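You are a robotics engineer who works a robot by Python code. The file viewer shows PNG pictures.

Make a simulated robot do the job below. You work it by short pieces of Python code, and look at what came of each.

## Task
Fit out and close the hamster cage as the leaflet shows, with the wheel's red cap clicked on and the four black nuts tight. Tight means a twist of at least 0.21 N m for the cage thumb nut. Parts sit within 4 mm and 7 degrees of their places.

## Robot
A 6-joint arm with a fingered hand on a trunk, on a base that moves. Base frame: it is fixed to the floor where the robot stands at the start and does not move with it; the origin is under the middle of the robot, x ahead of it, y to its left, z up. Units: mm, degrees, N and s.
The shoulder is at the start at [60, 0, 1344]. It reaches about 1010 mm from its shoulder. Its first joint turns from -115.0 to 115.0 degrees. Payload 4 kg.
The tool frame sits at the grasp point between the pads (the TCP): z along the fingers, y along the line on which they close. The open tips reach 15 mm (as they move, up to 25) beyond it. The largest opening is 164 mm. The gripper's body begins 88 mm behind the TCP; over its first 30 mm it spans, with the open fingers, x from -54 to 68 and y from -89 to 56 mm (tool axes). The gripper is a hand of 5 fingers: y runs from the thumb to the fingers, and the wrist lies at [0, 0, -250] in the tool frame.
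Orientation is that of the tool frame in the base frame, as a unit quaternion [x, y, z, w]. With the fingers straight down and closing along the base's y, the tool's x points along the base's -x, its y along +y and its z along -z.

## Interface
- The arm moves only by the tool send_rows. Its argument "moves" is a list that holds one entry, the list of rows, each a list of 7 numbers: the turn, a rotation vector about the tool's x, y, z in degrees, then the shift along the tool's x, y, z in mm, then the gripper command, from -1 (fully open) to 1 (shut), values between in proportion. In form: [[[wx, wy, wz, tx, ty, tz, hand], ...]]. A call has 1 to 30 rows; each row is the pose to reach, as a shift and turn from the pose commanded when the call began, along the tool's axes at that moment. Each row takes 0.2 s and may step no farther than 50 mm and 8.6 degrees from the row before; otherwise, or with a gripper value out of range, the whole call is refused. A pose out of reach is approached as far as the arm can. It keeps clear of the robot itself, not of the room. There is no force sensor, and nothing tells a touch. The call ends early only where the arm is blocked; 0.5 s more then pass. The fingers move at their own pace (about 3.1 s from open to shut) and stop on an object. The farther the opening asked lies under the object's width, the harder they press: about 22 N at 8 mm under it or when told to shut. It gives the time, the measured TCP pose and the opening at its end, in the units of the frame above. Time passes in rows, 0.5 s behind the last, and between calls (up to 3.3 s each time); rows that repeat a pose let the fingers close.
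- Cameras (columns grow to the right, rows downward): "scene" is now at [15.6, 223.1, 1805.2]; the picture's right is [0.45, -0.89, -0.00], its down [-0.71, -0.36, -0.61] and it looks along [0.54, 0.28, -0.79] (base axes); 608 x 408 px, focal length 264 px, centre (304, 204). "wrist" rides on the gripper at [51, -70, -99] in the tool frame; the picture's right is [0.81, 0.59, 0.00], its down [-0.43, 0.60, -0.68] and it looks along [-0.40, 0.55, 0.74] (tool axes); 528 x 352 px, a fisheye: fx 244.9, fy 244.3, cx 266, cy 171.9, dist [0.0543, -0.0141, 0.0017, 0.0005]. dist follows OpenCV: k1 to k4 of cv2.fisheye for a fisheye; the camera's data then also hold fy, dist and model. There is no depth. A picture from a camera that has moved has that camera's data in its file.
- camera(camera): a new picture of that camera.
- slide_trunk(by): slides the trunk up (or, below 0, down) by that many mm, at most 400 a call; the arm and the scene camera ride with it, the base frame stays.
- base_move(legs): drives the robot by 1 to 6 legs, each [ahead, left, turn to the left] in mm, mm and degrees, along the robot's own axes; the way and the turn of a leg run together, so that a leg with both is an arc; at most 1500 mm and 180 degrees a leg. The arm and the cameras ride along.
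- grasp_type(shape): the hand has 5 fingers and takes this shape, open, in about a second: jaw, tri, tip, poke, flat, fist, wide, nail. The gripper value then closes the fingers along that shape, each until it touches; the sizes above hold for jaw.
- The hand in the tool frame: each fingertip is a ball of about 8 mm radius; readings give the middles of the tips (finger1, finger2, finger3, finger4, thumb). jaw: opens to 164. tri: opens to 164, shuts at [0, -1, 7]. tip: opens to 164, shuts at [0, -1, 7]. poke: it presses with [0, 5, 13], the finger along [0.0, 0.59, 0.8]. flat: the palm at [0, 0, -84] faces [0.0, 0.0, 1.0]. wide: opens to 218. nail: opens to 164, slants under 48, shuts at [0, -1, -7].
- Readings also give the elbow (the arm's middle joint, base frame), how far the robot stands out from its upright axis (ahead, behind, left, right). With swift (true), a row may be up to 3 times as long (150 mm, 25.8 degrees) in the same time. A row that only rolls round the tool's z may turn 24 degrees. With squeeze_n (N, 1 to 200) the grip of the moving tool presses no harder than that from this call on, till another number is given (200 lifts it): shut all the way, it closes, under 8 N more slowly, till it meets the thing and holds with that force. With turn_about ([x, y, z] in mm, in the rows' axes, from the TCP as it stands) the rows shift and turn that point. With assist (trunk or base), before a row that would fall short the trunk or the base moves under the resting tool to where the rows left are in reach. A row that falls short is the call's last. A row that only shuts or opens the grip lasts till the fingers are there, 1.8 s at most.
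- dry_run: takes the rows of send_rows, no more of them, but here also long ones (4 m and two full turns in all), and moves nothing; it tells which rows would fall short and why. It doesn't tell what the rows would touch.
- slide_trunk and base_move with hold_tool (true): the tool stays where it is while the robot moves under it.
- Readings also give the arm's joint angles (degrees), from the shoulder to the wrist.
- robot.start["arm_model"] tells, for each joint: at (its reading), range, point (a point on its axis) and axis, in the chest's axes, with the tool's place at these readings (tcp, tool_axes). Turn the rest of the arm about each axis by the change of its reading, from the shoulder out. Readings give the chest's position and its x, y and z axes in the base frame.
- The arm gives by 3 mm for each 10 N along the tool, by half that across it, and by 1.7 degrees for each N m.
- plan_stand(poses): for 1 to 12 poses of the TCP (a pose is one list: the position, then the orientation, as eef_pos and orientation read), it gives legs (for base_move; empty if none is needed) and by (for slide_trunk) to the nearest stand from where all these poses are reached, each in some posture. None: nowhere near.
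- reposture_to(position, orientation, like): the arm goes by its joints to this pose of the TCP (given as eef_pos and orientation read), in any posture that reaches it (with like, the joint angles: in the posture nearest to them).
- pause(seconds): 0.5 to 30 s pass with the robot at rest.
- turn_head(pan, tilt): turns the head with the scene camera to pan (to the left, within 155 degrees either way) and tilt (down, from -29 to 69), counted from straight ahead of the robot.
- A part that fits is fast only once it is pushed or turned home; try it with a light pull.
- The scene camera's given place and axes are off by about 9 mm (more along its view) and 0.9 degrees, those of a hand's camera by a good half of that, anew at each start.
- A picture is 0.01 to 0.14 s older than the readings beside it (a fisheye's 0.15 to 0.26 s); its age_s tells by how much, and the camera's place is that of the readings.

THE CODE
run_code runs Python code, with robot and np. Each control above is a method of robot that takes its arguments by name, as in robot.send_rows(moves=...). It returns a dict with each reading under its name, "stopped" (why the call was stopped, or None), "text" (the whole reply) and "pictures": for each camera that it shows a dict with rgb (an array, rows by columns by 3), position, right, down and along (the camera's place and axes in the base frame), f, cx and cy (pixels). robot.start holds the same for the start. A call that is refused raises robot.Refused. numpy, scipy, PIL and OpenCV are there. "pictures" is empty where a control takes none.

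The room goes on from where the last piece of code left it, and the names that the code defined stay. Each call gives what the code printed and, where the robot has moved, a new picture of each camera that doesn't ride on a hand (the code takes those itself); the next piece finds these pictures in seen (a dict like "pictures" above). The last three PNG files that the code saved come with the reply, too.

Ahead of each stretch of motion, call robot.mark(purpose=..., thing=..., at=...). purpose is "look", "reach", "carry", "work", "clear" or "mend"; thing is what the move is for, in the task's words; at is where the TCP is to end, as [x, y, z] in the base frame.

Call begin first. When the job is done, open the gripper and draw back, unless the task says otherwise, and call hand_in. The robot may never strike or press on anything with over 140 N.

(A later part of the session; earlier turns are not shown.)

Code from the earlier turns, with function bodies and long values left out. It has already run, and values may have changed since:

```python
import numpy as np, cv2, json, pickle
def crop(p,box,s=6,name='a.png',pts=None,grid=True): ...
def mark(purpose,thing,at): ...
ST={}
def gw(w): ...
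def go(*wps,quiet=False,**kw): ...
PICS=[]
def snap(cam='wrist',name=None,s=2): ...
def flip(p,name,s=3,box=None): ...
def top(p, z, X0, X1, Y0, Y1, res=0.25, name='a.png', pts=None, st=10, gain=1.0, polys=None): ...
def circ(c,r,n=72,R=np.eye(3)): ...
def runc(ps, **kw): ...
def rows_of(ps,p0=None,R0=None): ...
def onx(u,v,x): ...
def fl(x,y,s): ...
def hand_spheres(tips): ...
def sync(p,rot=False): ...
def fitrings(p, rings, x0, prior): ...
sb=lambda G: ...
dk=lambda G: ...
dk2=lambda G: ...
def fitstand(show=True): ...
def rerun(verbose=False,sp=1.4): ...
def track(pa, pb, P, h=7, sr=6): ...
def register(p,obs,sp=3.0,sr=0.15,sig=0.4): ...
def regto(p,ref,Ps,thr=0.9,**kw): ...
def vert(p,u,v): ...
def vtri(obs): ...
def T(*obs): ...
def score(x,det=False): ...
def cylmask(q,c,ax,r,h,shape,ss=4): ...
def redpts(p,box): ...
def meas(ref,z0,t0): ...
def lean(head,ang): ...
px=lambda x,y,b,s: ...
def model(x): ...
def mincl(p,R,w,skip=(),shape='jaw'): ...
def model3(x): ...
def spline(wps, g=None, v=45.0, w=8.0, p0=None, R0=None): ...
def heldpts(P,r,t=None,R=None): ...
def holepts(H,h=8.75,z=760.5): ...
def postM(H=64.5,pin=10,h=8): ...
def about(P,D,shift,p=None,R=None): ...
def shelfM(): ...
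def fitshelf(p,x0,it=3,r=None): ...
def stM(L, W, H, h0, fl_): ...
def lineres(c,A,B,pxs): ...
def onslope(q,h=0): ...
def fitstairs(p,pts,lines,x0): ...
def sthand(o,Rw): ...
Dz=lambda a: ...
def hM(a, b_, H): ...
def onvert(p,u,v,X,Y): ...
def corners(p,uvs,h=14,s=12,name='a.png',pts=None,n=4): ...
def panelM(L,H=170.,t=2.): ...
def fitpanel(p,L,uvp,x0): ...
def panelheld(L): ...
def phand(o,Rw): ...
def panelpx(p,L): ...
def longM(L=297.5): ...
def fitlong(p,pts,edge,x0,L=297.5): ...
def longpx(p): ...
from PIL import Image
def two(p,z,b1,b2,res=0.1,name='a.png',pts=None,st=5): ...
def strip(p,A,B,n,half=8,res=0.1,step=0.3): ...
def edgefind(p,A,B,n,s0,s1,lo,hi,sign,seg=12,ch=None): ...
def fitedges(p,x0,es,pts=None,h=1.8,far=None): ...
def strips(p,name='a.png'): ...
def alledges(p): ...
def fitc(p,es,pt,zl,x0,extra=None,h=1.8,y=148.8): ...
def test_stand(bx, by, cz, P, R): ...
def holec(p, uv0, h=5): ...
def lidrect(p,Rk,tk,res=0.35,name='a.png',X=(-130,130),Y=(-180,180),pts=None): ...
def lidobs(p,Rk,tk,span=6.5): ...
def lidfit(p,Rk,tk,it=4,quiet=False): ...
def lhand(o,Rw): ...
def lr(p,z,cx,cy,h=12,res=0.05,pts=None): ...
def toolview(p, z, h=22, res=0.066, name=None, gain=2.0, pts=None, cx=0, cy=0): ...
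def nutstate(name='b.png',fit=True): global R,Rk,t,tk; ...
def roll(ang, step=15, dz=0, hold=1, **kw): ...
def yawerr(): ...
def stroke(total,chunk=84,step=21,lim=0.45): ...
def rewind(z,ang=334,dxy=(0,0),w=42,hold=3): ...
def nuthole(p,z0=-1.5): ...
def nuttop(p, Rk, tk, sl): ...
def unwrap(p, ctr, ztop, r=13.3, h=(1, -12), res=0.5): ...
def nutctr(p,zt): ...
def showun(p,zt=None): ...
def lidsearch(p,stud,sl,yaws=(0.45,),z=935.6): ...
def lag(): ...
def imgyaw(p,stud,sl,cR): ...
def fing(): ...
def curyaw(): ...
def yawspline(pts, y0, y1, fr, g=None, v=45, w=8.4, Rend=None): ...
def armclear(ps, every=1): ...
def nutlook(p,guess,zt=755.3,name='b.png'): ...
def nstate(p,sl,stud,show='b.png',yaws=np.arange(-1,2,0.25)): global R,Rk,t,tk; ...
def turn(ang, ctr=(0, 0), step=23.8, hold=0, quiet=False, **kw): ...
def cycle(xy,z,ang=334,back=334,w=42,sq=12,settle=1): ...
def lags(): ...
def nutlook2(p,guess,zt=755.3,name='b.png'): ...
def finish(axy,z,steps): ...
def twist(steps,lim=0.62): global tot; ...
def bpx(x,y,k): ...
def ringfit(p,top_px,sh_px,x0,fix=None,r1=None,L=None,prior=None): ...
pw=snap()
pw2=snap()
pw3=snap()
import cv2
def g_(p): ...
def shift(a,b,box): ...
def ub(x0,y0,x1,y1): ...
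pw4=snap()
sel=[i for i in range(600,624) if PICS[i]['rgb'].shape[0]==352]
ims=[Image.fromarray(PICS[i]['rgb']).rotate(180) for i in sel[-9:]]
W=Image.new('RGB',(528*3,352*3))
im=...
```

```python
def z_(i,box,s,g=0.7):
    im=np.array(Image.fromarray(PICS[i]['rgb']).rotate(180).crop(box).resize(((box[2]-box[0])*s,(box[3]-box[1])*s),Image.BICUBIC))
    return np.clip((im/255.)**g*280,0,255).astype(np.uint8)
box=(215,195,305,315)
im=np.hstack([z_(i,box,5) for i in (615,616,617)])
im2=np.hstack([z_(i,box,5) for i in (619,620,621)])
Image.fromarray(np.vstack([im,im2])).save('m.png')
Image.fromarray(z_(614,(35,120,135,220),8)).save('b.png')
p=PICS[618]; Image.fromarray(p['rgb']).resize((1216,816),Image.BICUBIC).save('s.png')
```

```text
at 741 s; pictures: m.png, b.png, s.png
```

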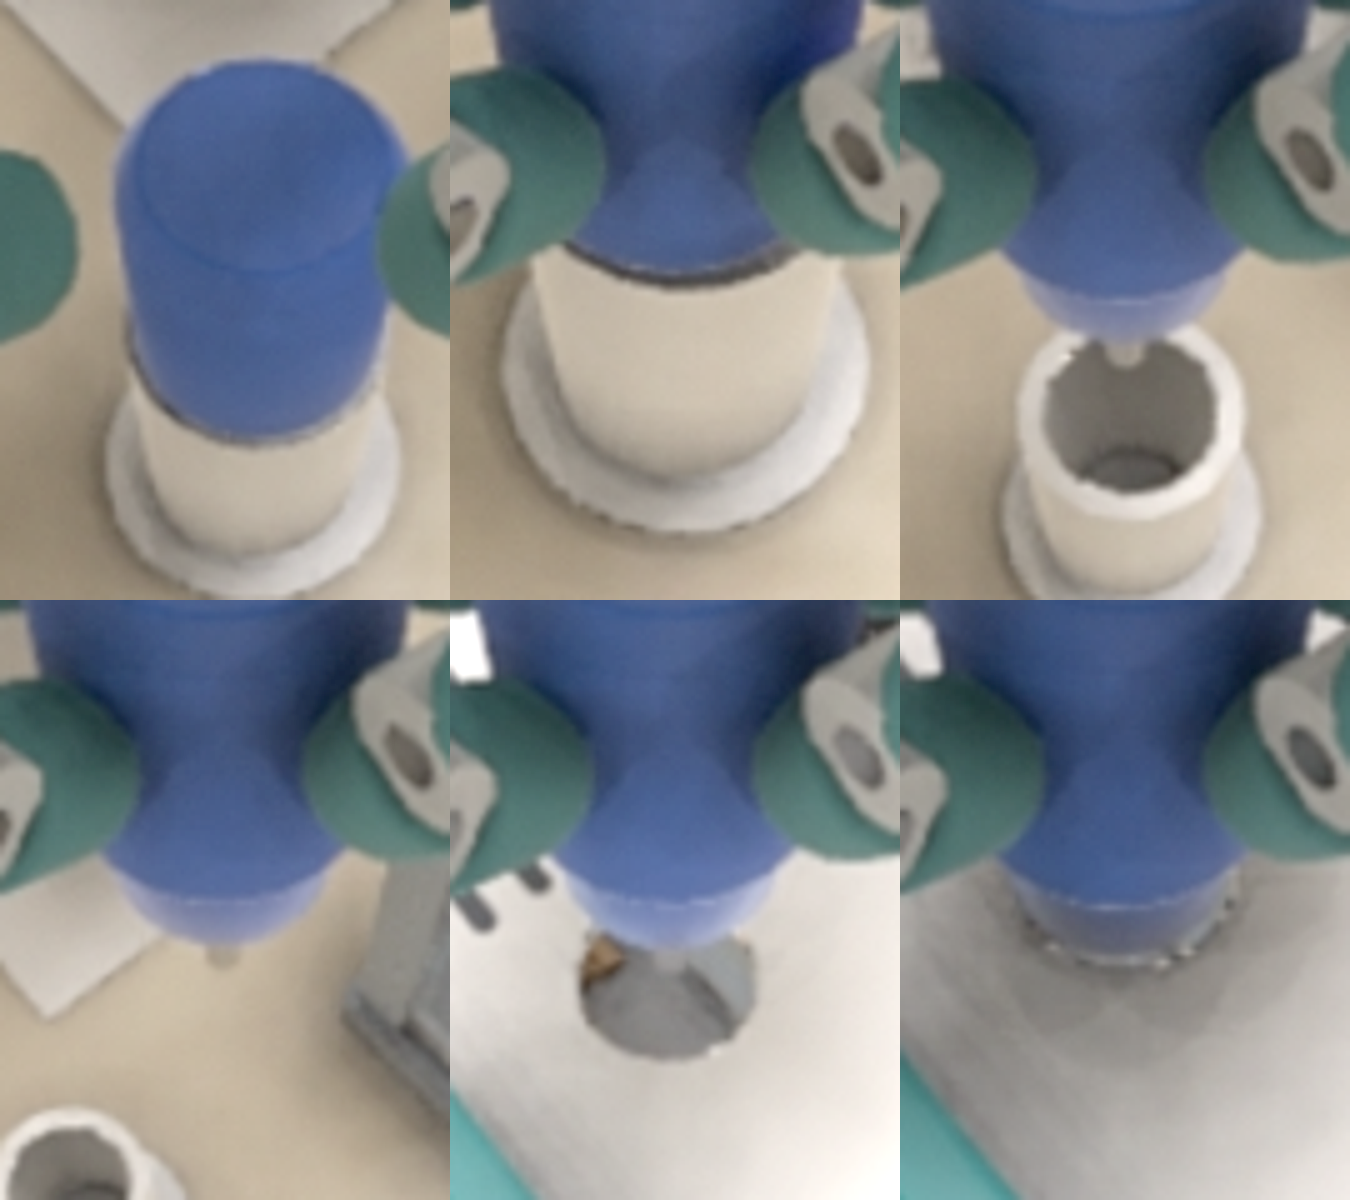

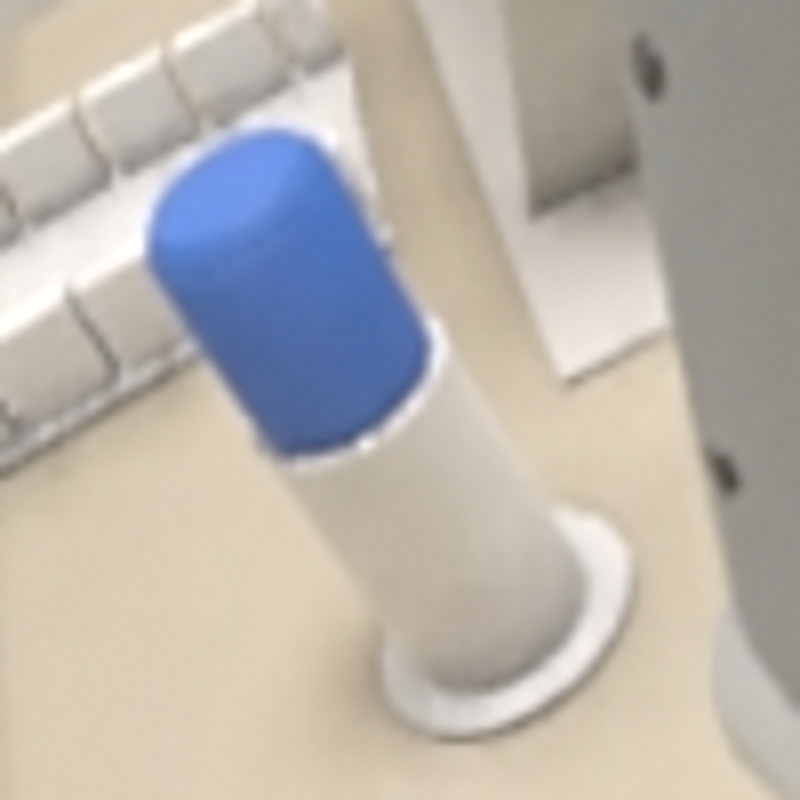

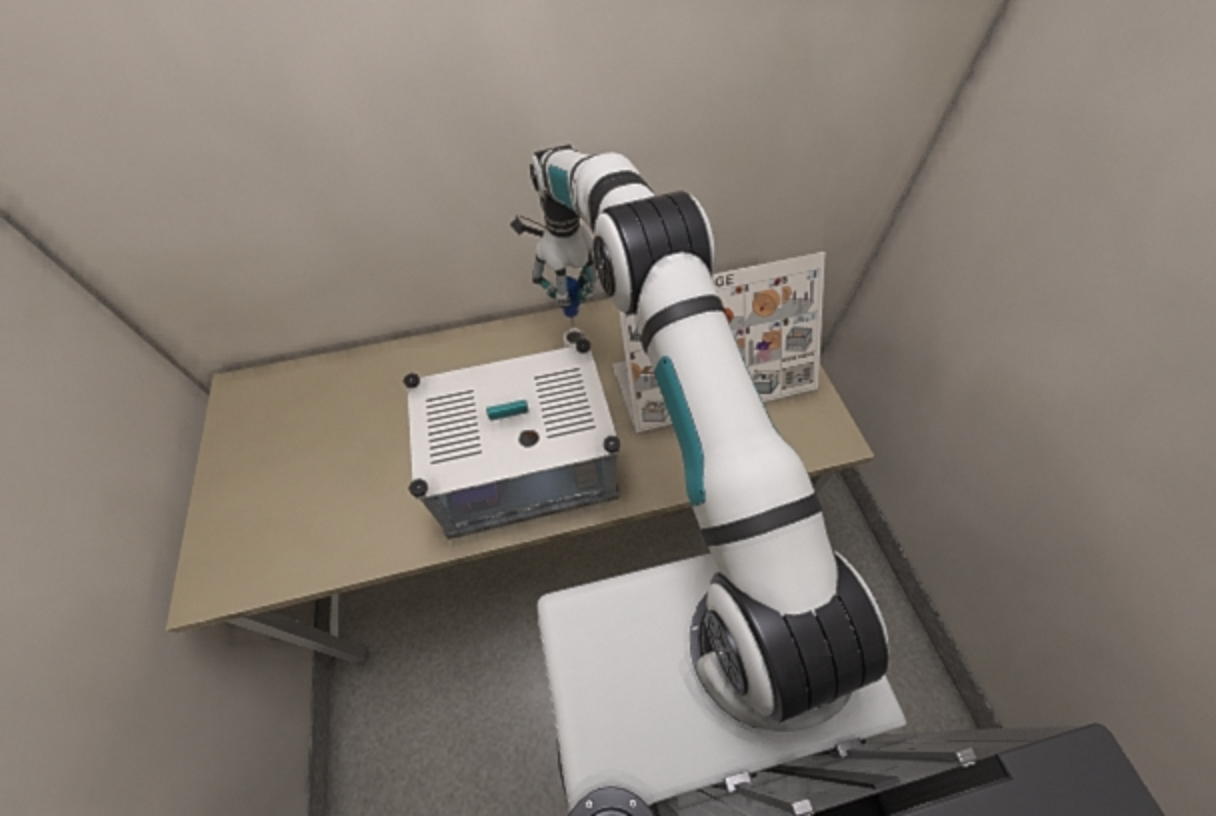

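```python
box=(210,135,315,270)
im=np.hstack([z_(i,box,5,0.6) for i in (626,627,628)])
Image.fromarray(im).save('m.png')
d=PICS[628]['rgb'].astype(float)-PICS[627]['rgb'].astype(float)
im=Image.fromarray(np.clip(128+d*6,0,255).astype(np.uint8)).rotate(180).crop((150,100,380,290)).resize((230*5,190*5),Image.BICUBIC); im.save('d.png')
top(PICS[620],936,480,545,-242,-177,0.08,'h.png')
```

```text
at 741 s; pictures: m.png, d.png, h.png
```

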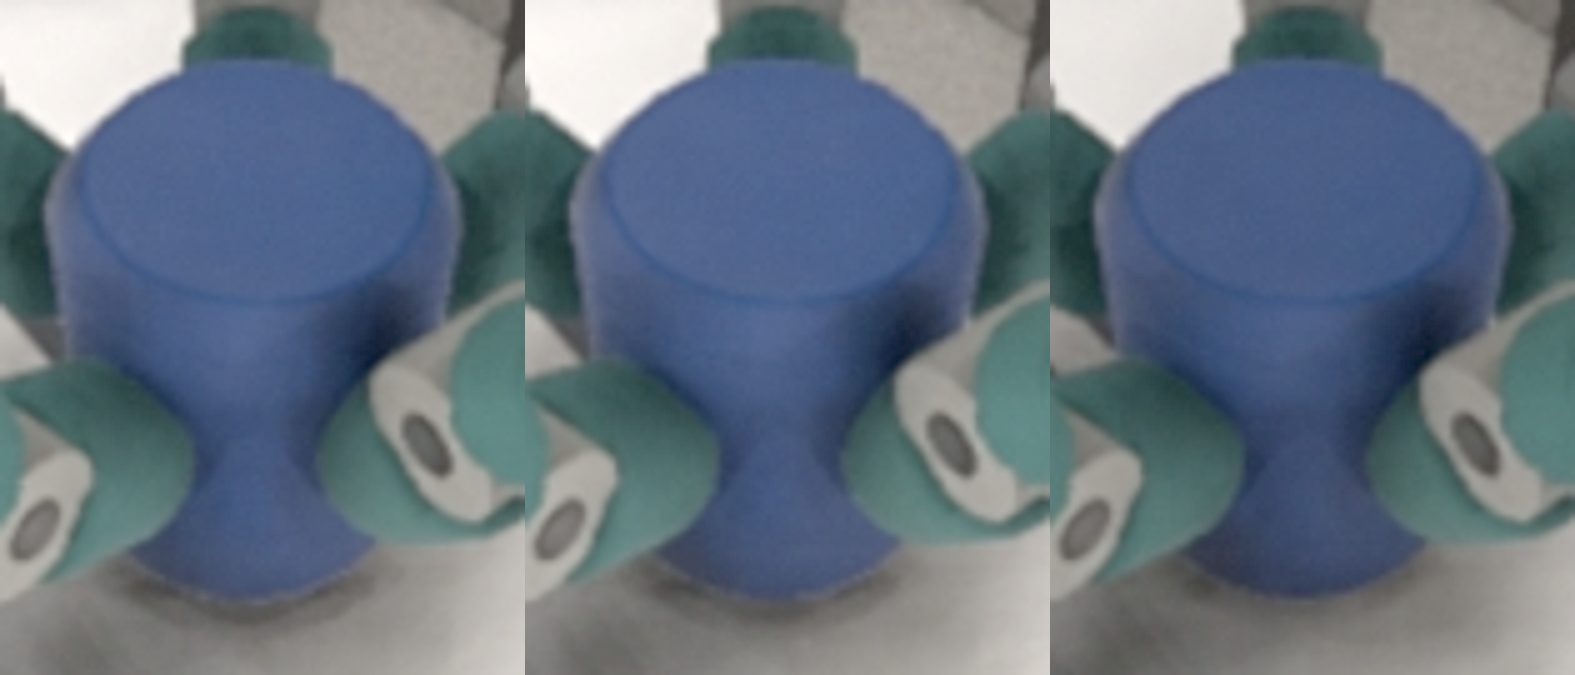

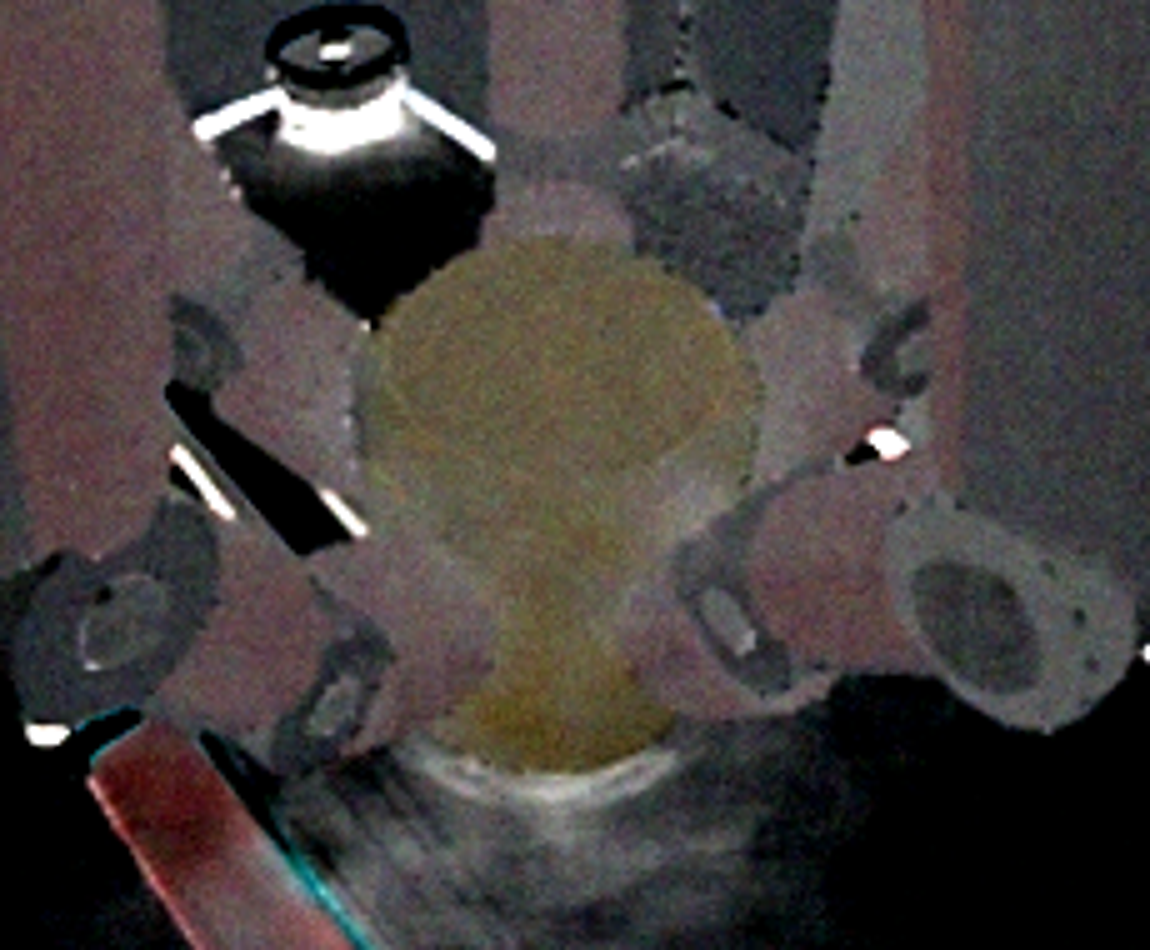

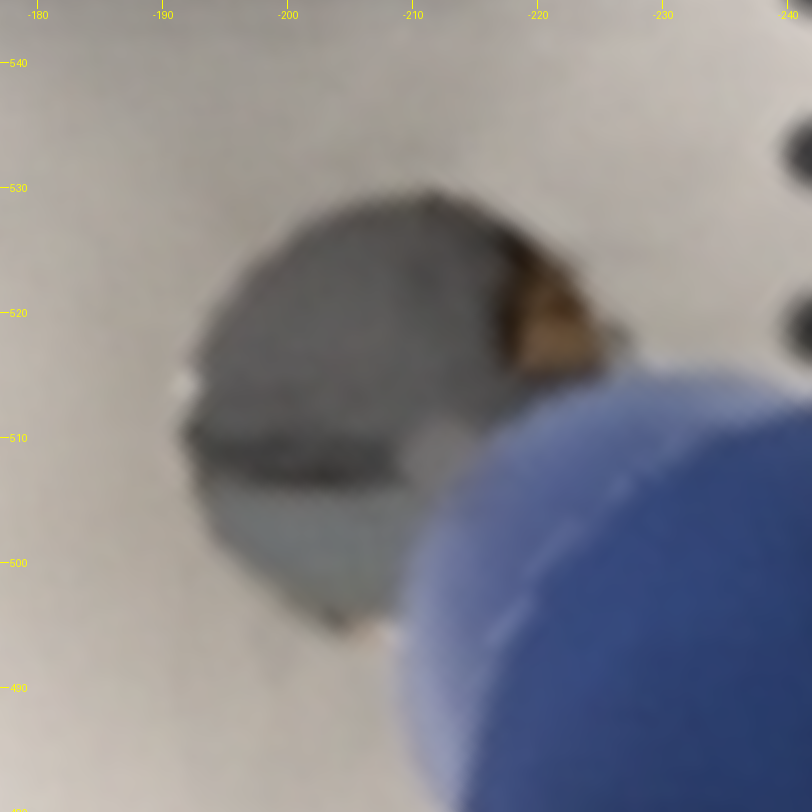

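```python
mark('carry','blue bottle',[512.6,-209.4,975])
go(dict(p=[512.6,-209.4,975.0],v=10,hold=1))
print(ST['p'],ST['cp'],ST['p']-ST['cp'])
pw5=snap()
for nm,b in dict(bottletop=ub(470,280,580,400),nutfar=ub(400,190,470,260),nutL=ub(14,380,94,470),slots=ub(124,400,230,590),slotsR=ub(640,590,770,700)).items():
    print(nm,shift(pw4,pw5,b))
box=(210,135,315,270)
Image.fromarray(np.hstack([z_(i,box,5,0.6) for i in (627,628,629)])).save('m.png')
```

```text
t 742.3 p [ 512.5 -209.8  977.4] cmd [ 512.6 -209.4  975. ] rot err [-0.   0.3 -0.1] w 38.6 J [-25.7, 26.9, 0.0, 118.2, 0.3, 35.1, 119.4] base [  37.9 -410.2   -0.1] chest z 1238.6 stopped None
[ 512.5 -209.8  977.4] [ 512.6 -209.4  975. ] [-0.1 -0.4  2.4]
wrist pic 629
bottletop (array([0.1, 0.3], dtype=float32), 0.985)
nutfar (array([-0.2,  0.7], dtype=float32), 0.993)
nutL (array([0.3, 0.3], dtype=float32), 0.985)
slots (array([0.2, 0.4], dtype=float32), 0.989)
slotsR (array([-0.5,  0.4], dtype=float32), 0.985)
at 742 s; pictures: scene, m.png
```

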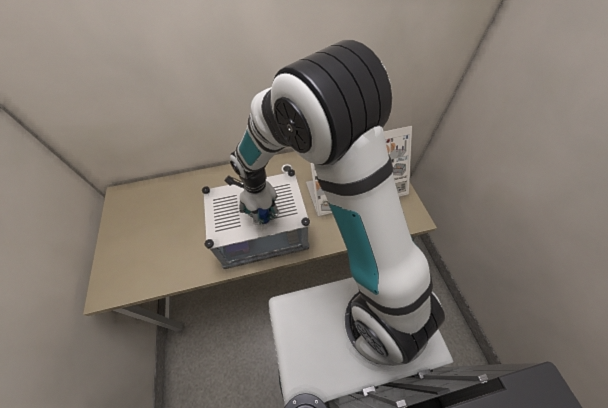

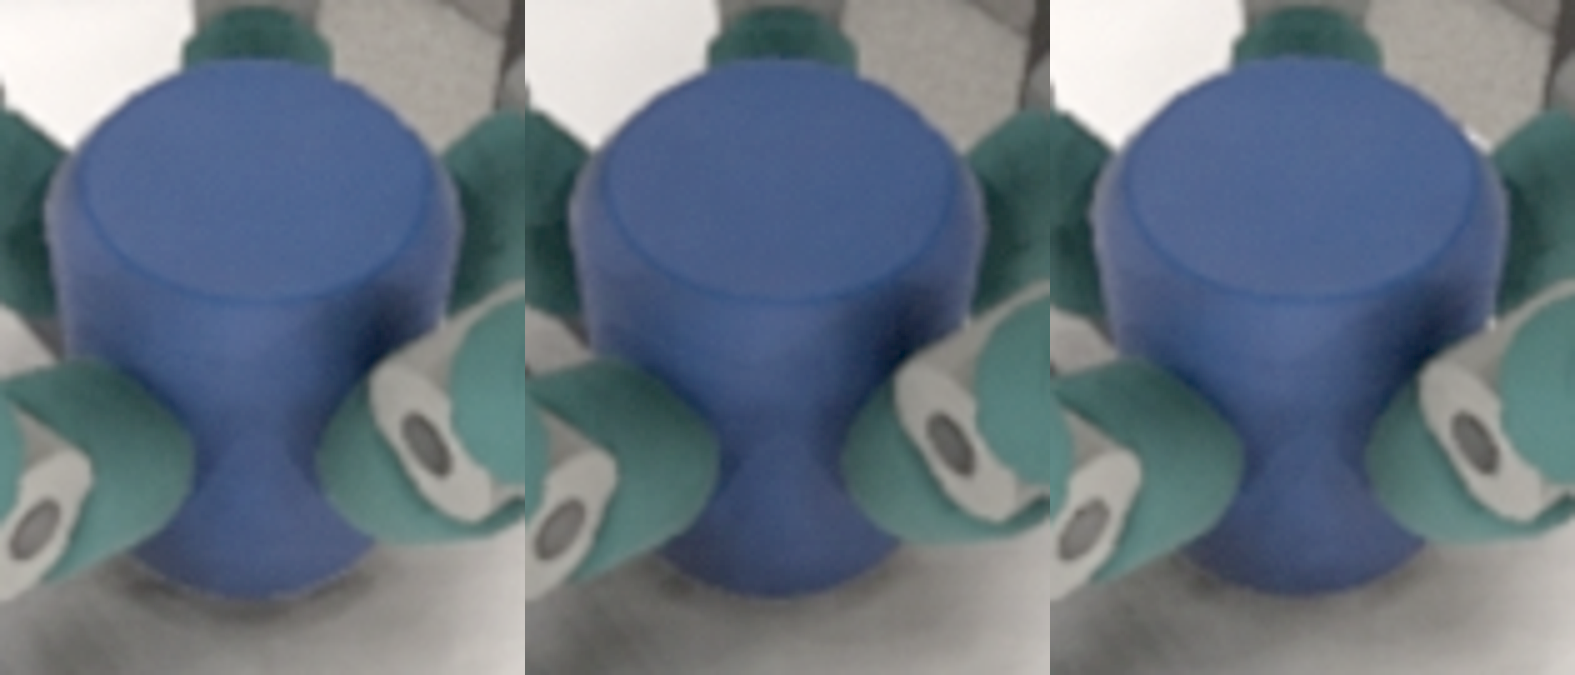

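```python
mark('clear','blue bottle',[512.6,-209.4,1130])
go(dict(p=[512.6,-209.4,977.5],g=gw(53),v=10,hold=2))
pw6=snap(); print(ST['r'].get('fingertips'))
flip(pw6,'w.png',2)
```

```text
t 743.4 p [ 513.3 -208.1  976.4] cmd [ 512.6 -209.4  977.5] rot err [ 0.3 -0.1 -0. ] w 54.6 J [-25.8, 26.7, 0.0, 118.3, 0.3, 34.8, 119.5] base [  37.9 -410.    -0.1] chest z 1238.5 stopped None
wrist pic 630
[[34.1, -12.2, 5.7], [19.8, 26.4, 5.9], [-19.5, 25.7, 5.9], [-30.5, -10.9, 6.2], [-0.6, -35.3, 6.0]]
at 743 s; pictures: scene, w.png
```

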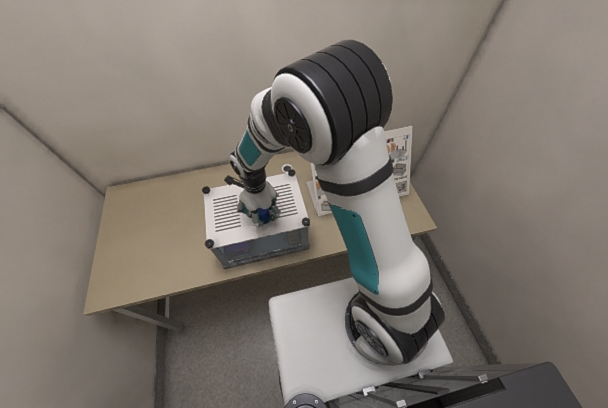

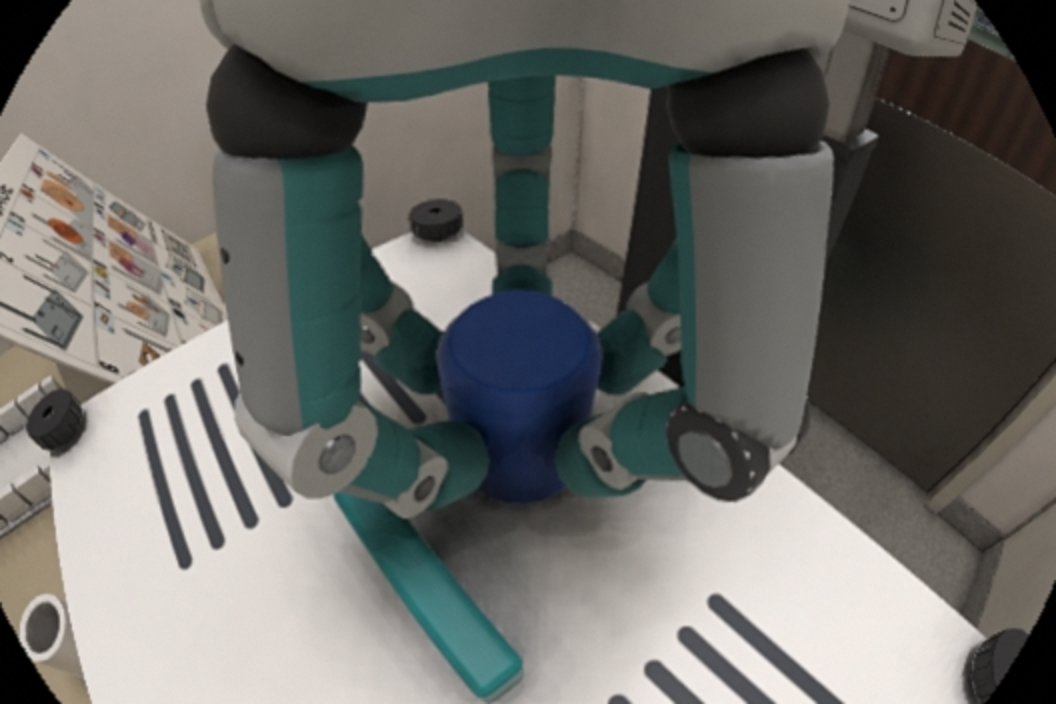

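```python
mark('clear','blue bottle',[512.6,-209.4,1120])
go(dict(p=[512.6,-209.4,1020],g=gw(56),v=80),dict(p=[512.6,-209.4,1120],g=gw(130),v=130,hold=2))
pw7=snap(); ps7=snap('scene')
flip(pw7,'w.png',2.5)
crop(ps7,(190,150,330,280),8,'s.png')
```

```text
Traceback (most recent call last):
  File "code379", line 2, in <module>
    go(dict(p=[512.6,-209.4,1020],g=gw(56),v=80),dict(p=[512.6,-209.4,1120],g=gw(130),v=130,hold=2))
    ~~^^^^^^^^^^^^^^^^^^^^^^^^^^^^^^^^^^^^^^^^^^^^^^^^^^^^^^^^^^^^^^^^^^^^^^^^^^^^^^^^^^^^^^^^^^^^^^
Refused: row 2 steps farther than a row can; nothing moved
at 743 s; pictures: scene
```

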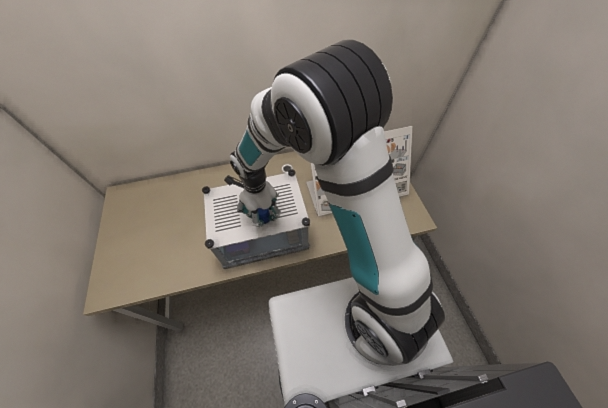

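```python
print(ST['cp'],ST['g'])
mark('clear','blue bottle',[512.6,-209.4,1120])
go(dict(p=[512.6,-209.4,1020],g=gw(56),v=15),dict(p=[512.6,-209.4,1120],g=gw(120),v=25,hold=2))
pw7=snap(); ps7=snap('scene')
flip(pw7,'w.png',2.5)
crop(ps7,(190,150,330,280),8,'s.png')
```

```text
[ 512.6 -209.4  977.5] 0.35365853658536583
t 745.6 p [ 512.5 -210.  1118.8] cmd [ 512.6 -209.4 1120. ] rot err [ 0.3 -0.1 -0. ] w 118.9 J [-25.7, 11.3, 0.0, 115.1, 0.2, 53.3, 119.5] base [  37.9 -410.2   -0.1] chest z 1238.6 stopped None
wrist pic 631
scene pic 632
at 746 s; pictures: scene, w.png, s.png
```

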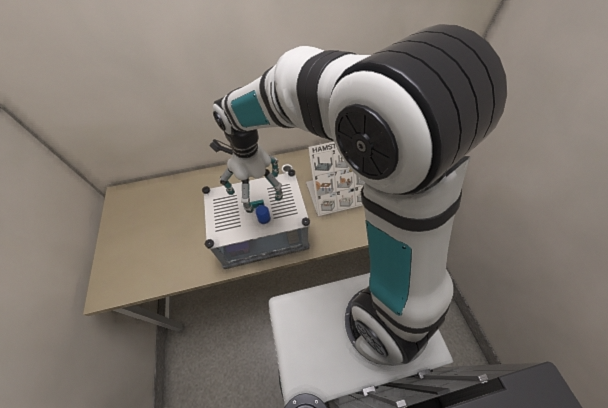

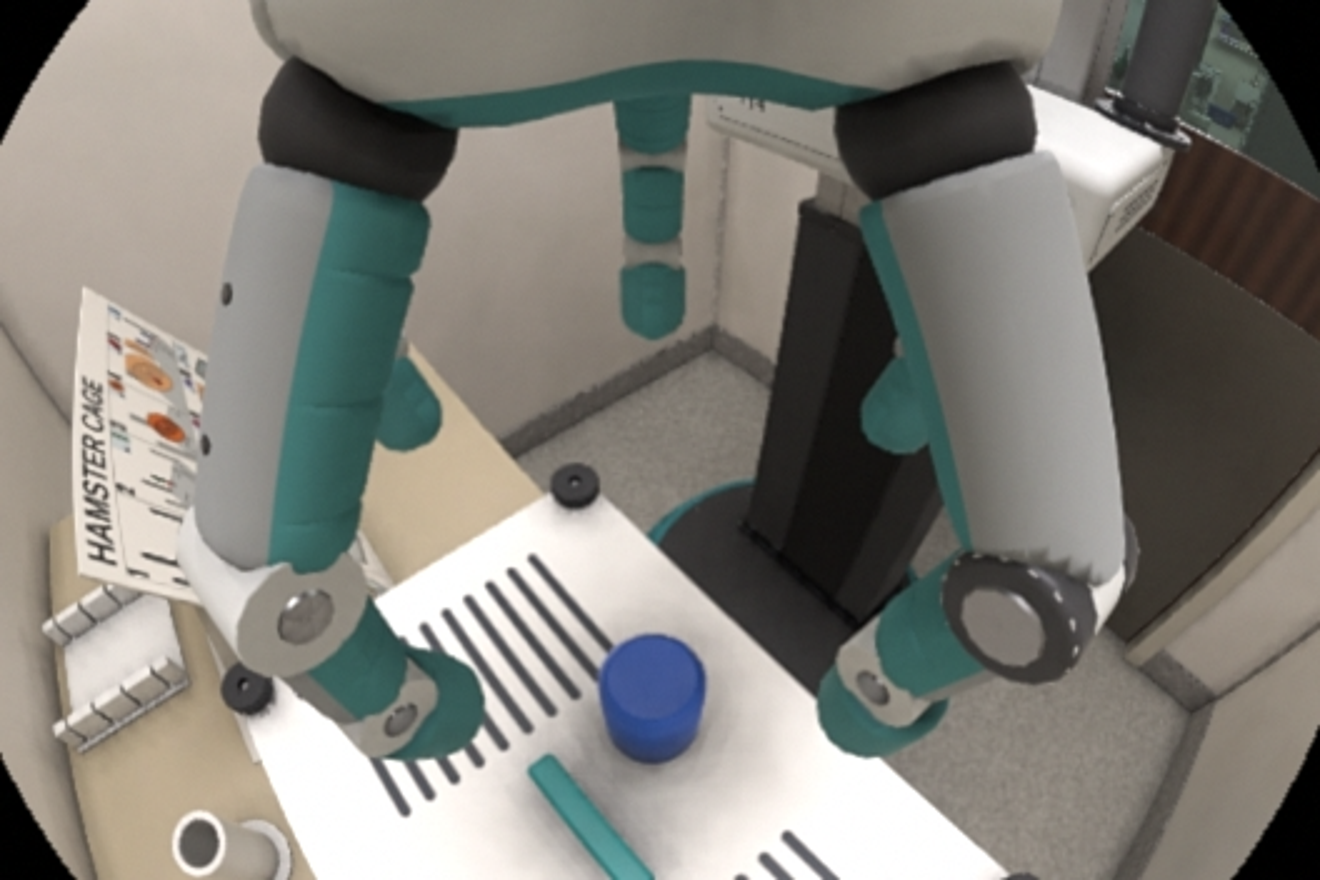

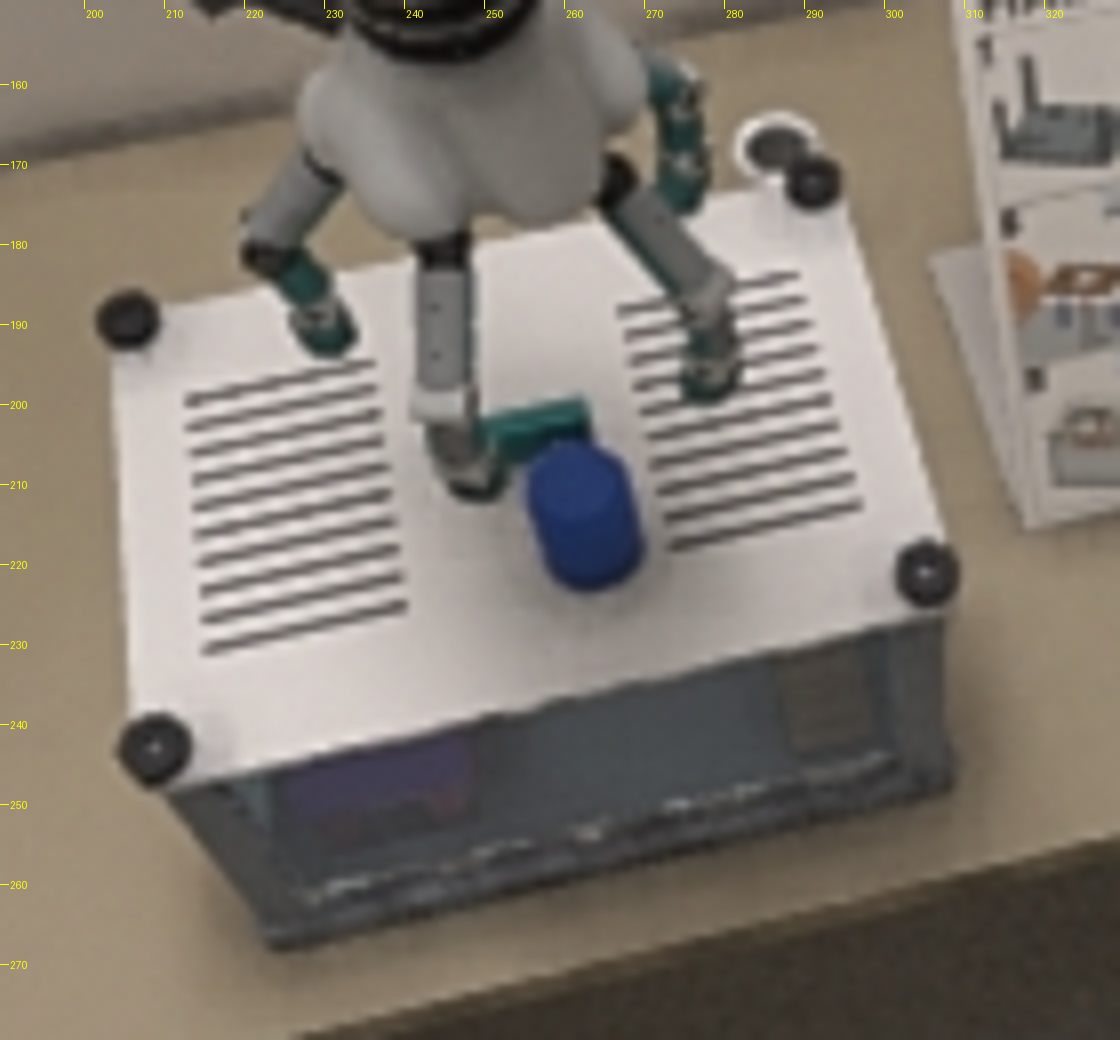

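```python
def circ(c,r,z,n=60): 
    a=np.linspace(0,2*np.pi,n); return np.c_[c[0]+r*np.cos(a),c[1]+r*np.sin(a),np.full(n,z)]
cands=[n for n in globals() if callable(globals()[n]) and ('proj' in n.lower() or 'ray' in n.lower() or 'hit' in n.lower())]
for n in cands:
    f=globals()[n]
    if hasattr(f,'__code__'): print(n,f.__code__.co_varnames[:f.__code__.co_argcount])
top(pw7,936,472,552,-250,-170,0.1,'a.png')
top(pw7,990,472,552,-250,-170,0.1,'b.png')
top(pw6,990,472,552,-250,-170,0.1,'c.png')
```

```text
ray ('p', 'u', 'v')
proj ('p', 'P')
at 746 s; pictures: a.png, b.png, c.png
```

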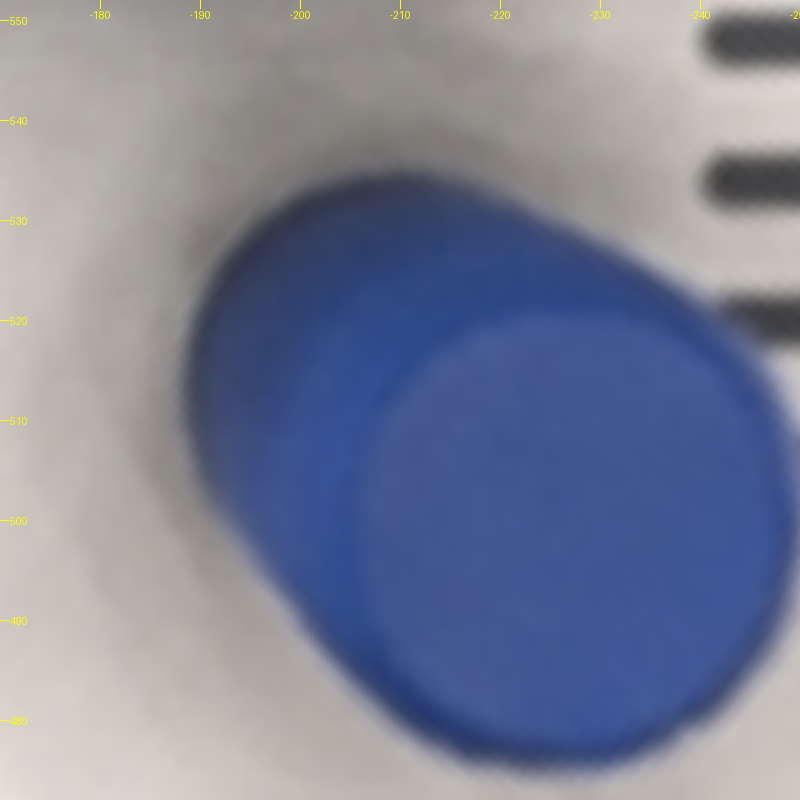

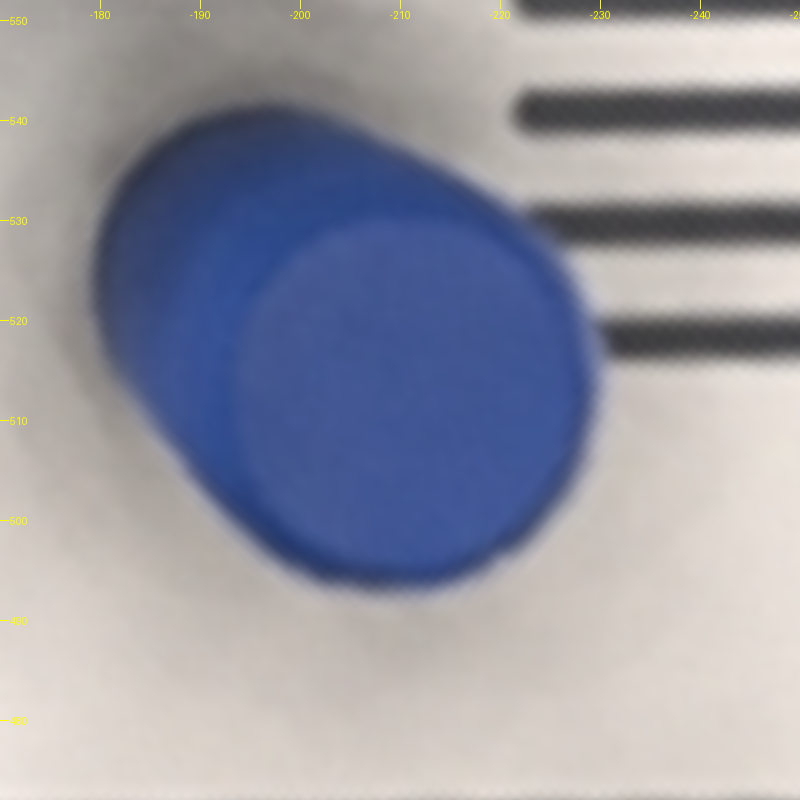

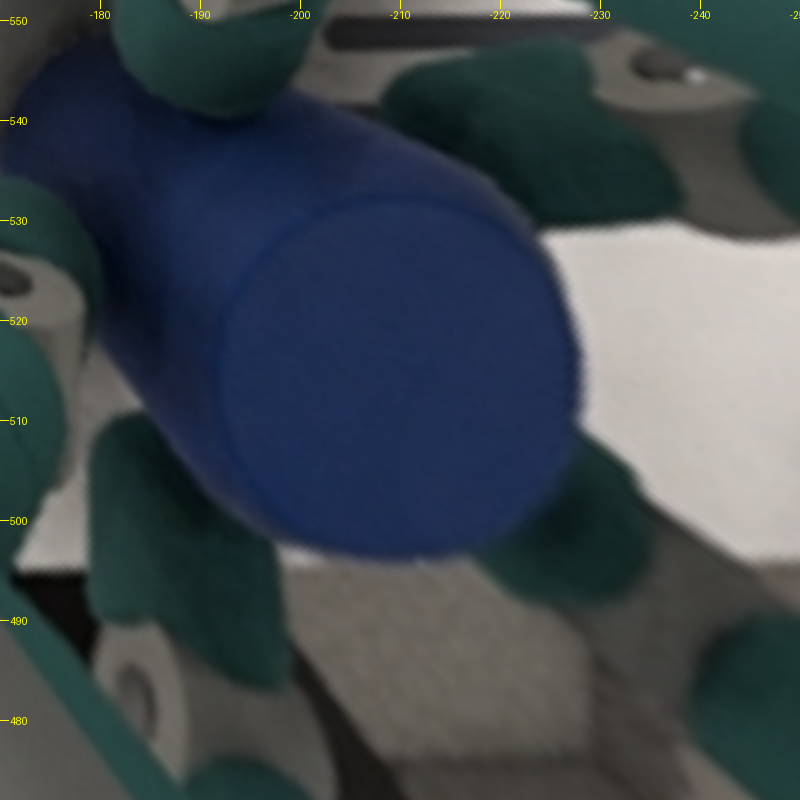

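Request:
hand_in()

```text
Handed in.
```

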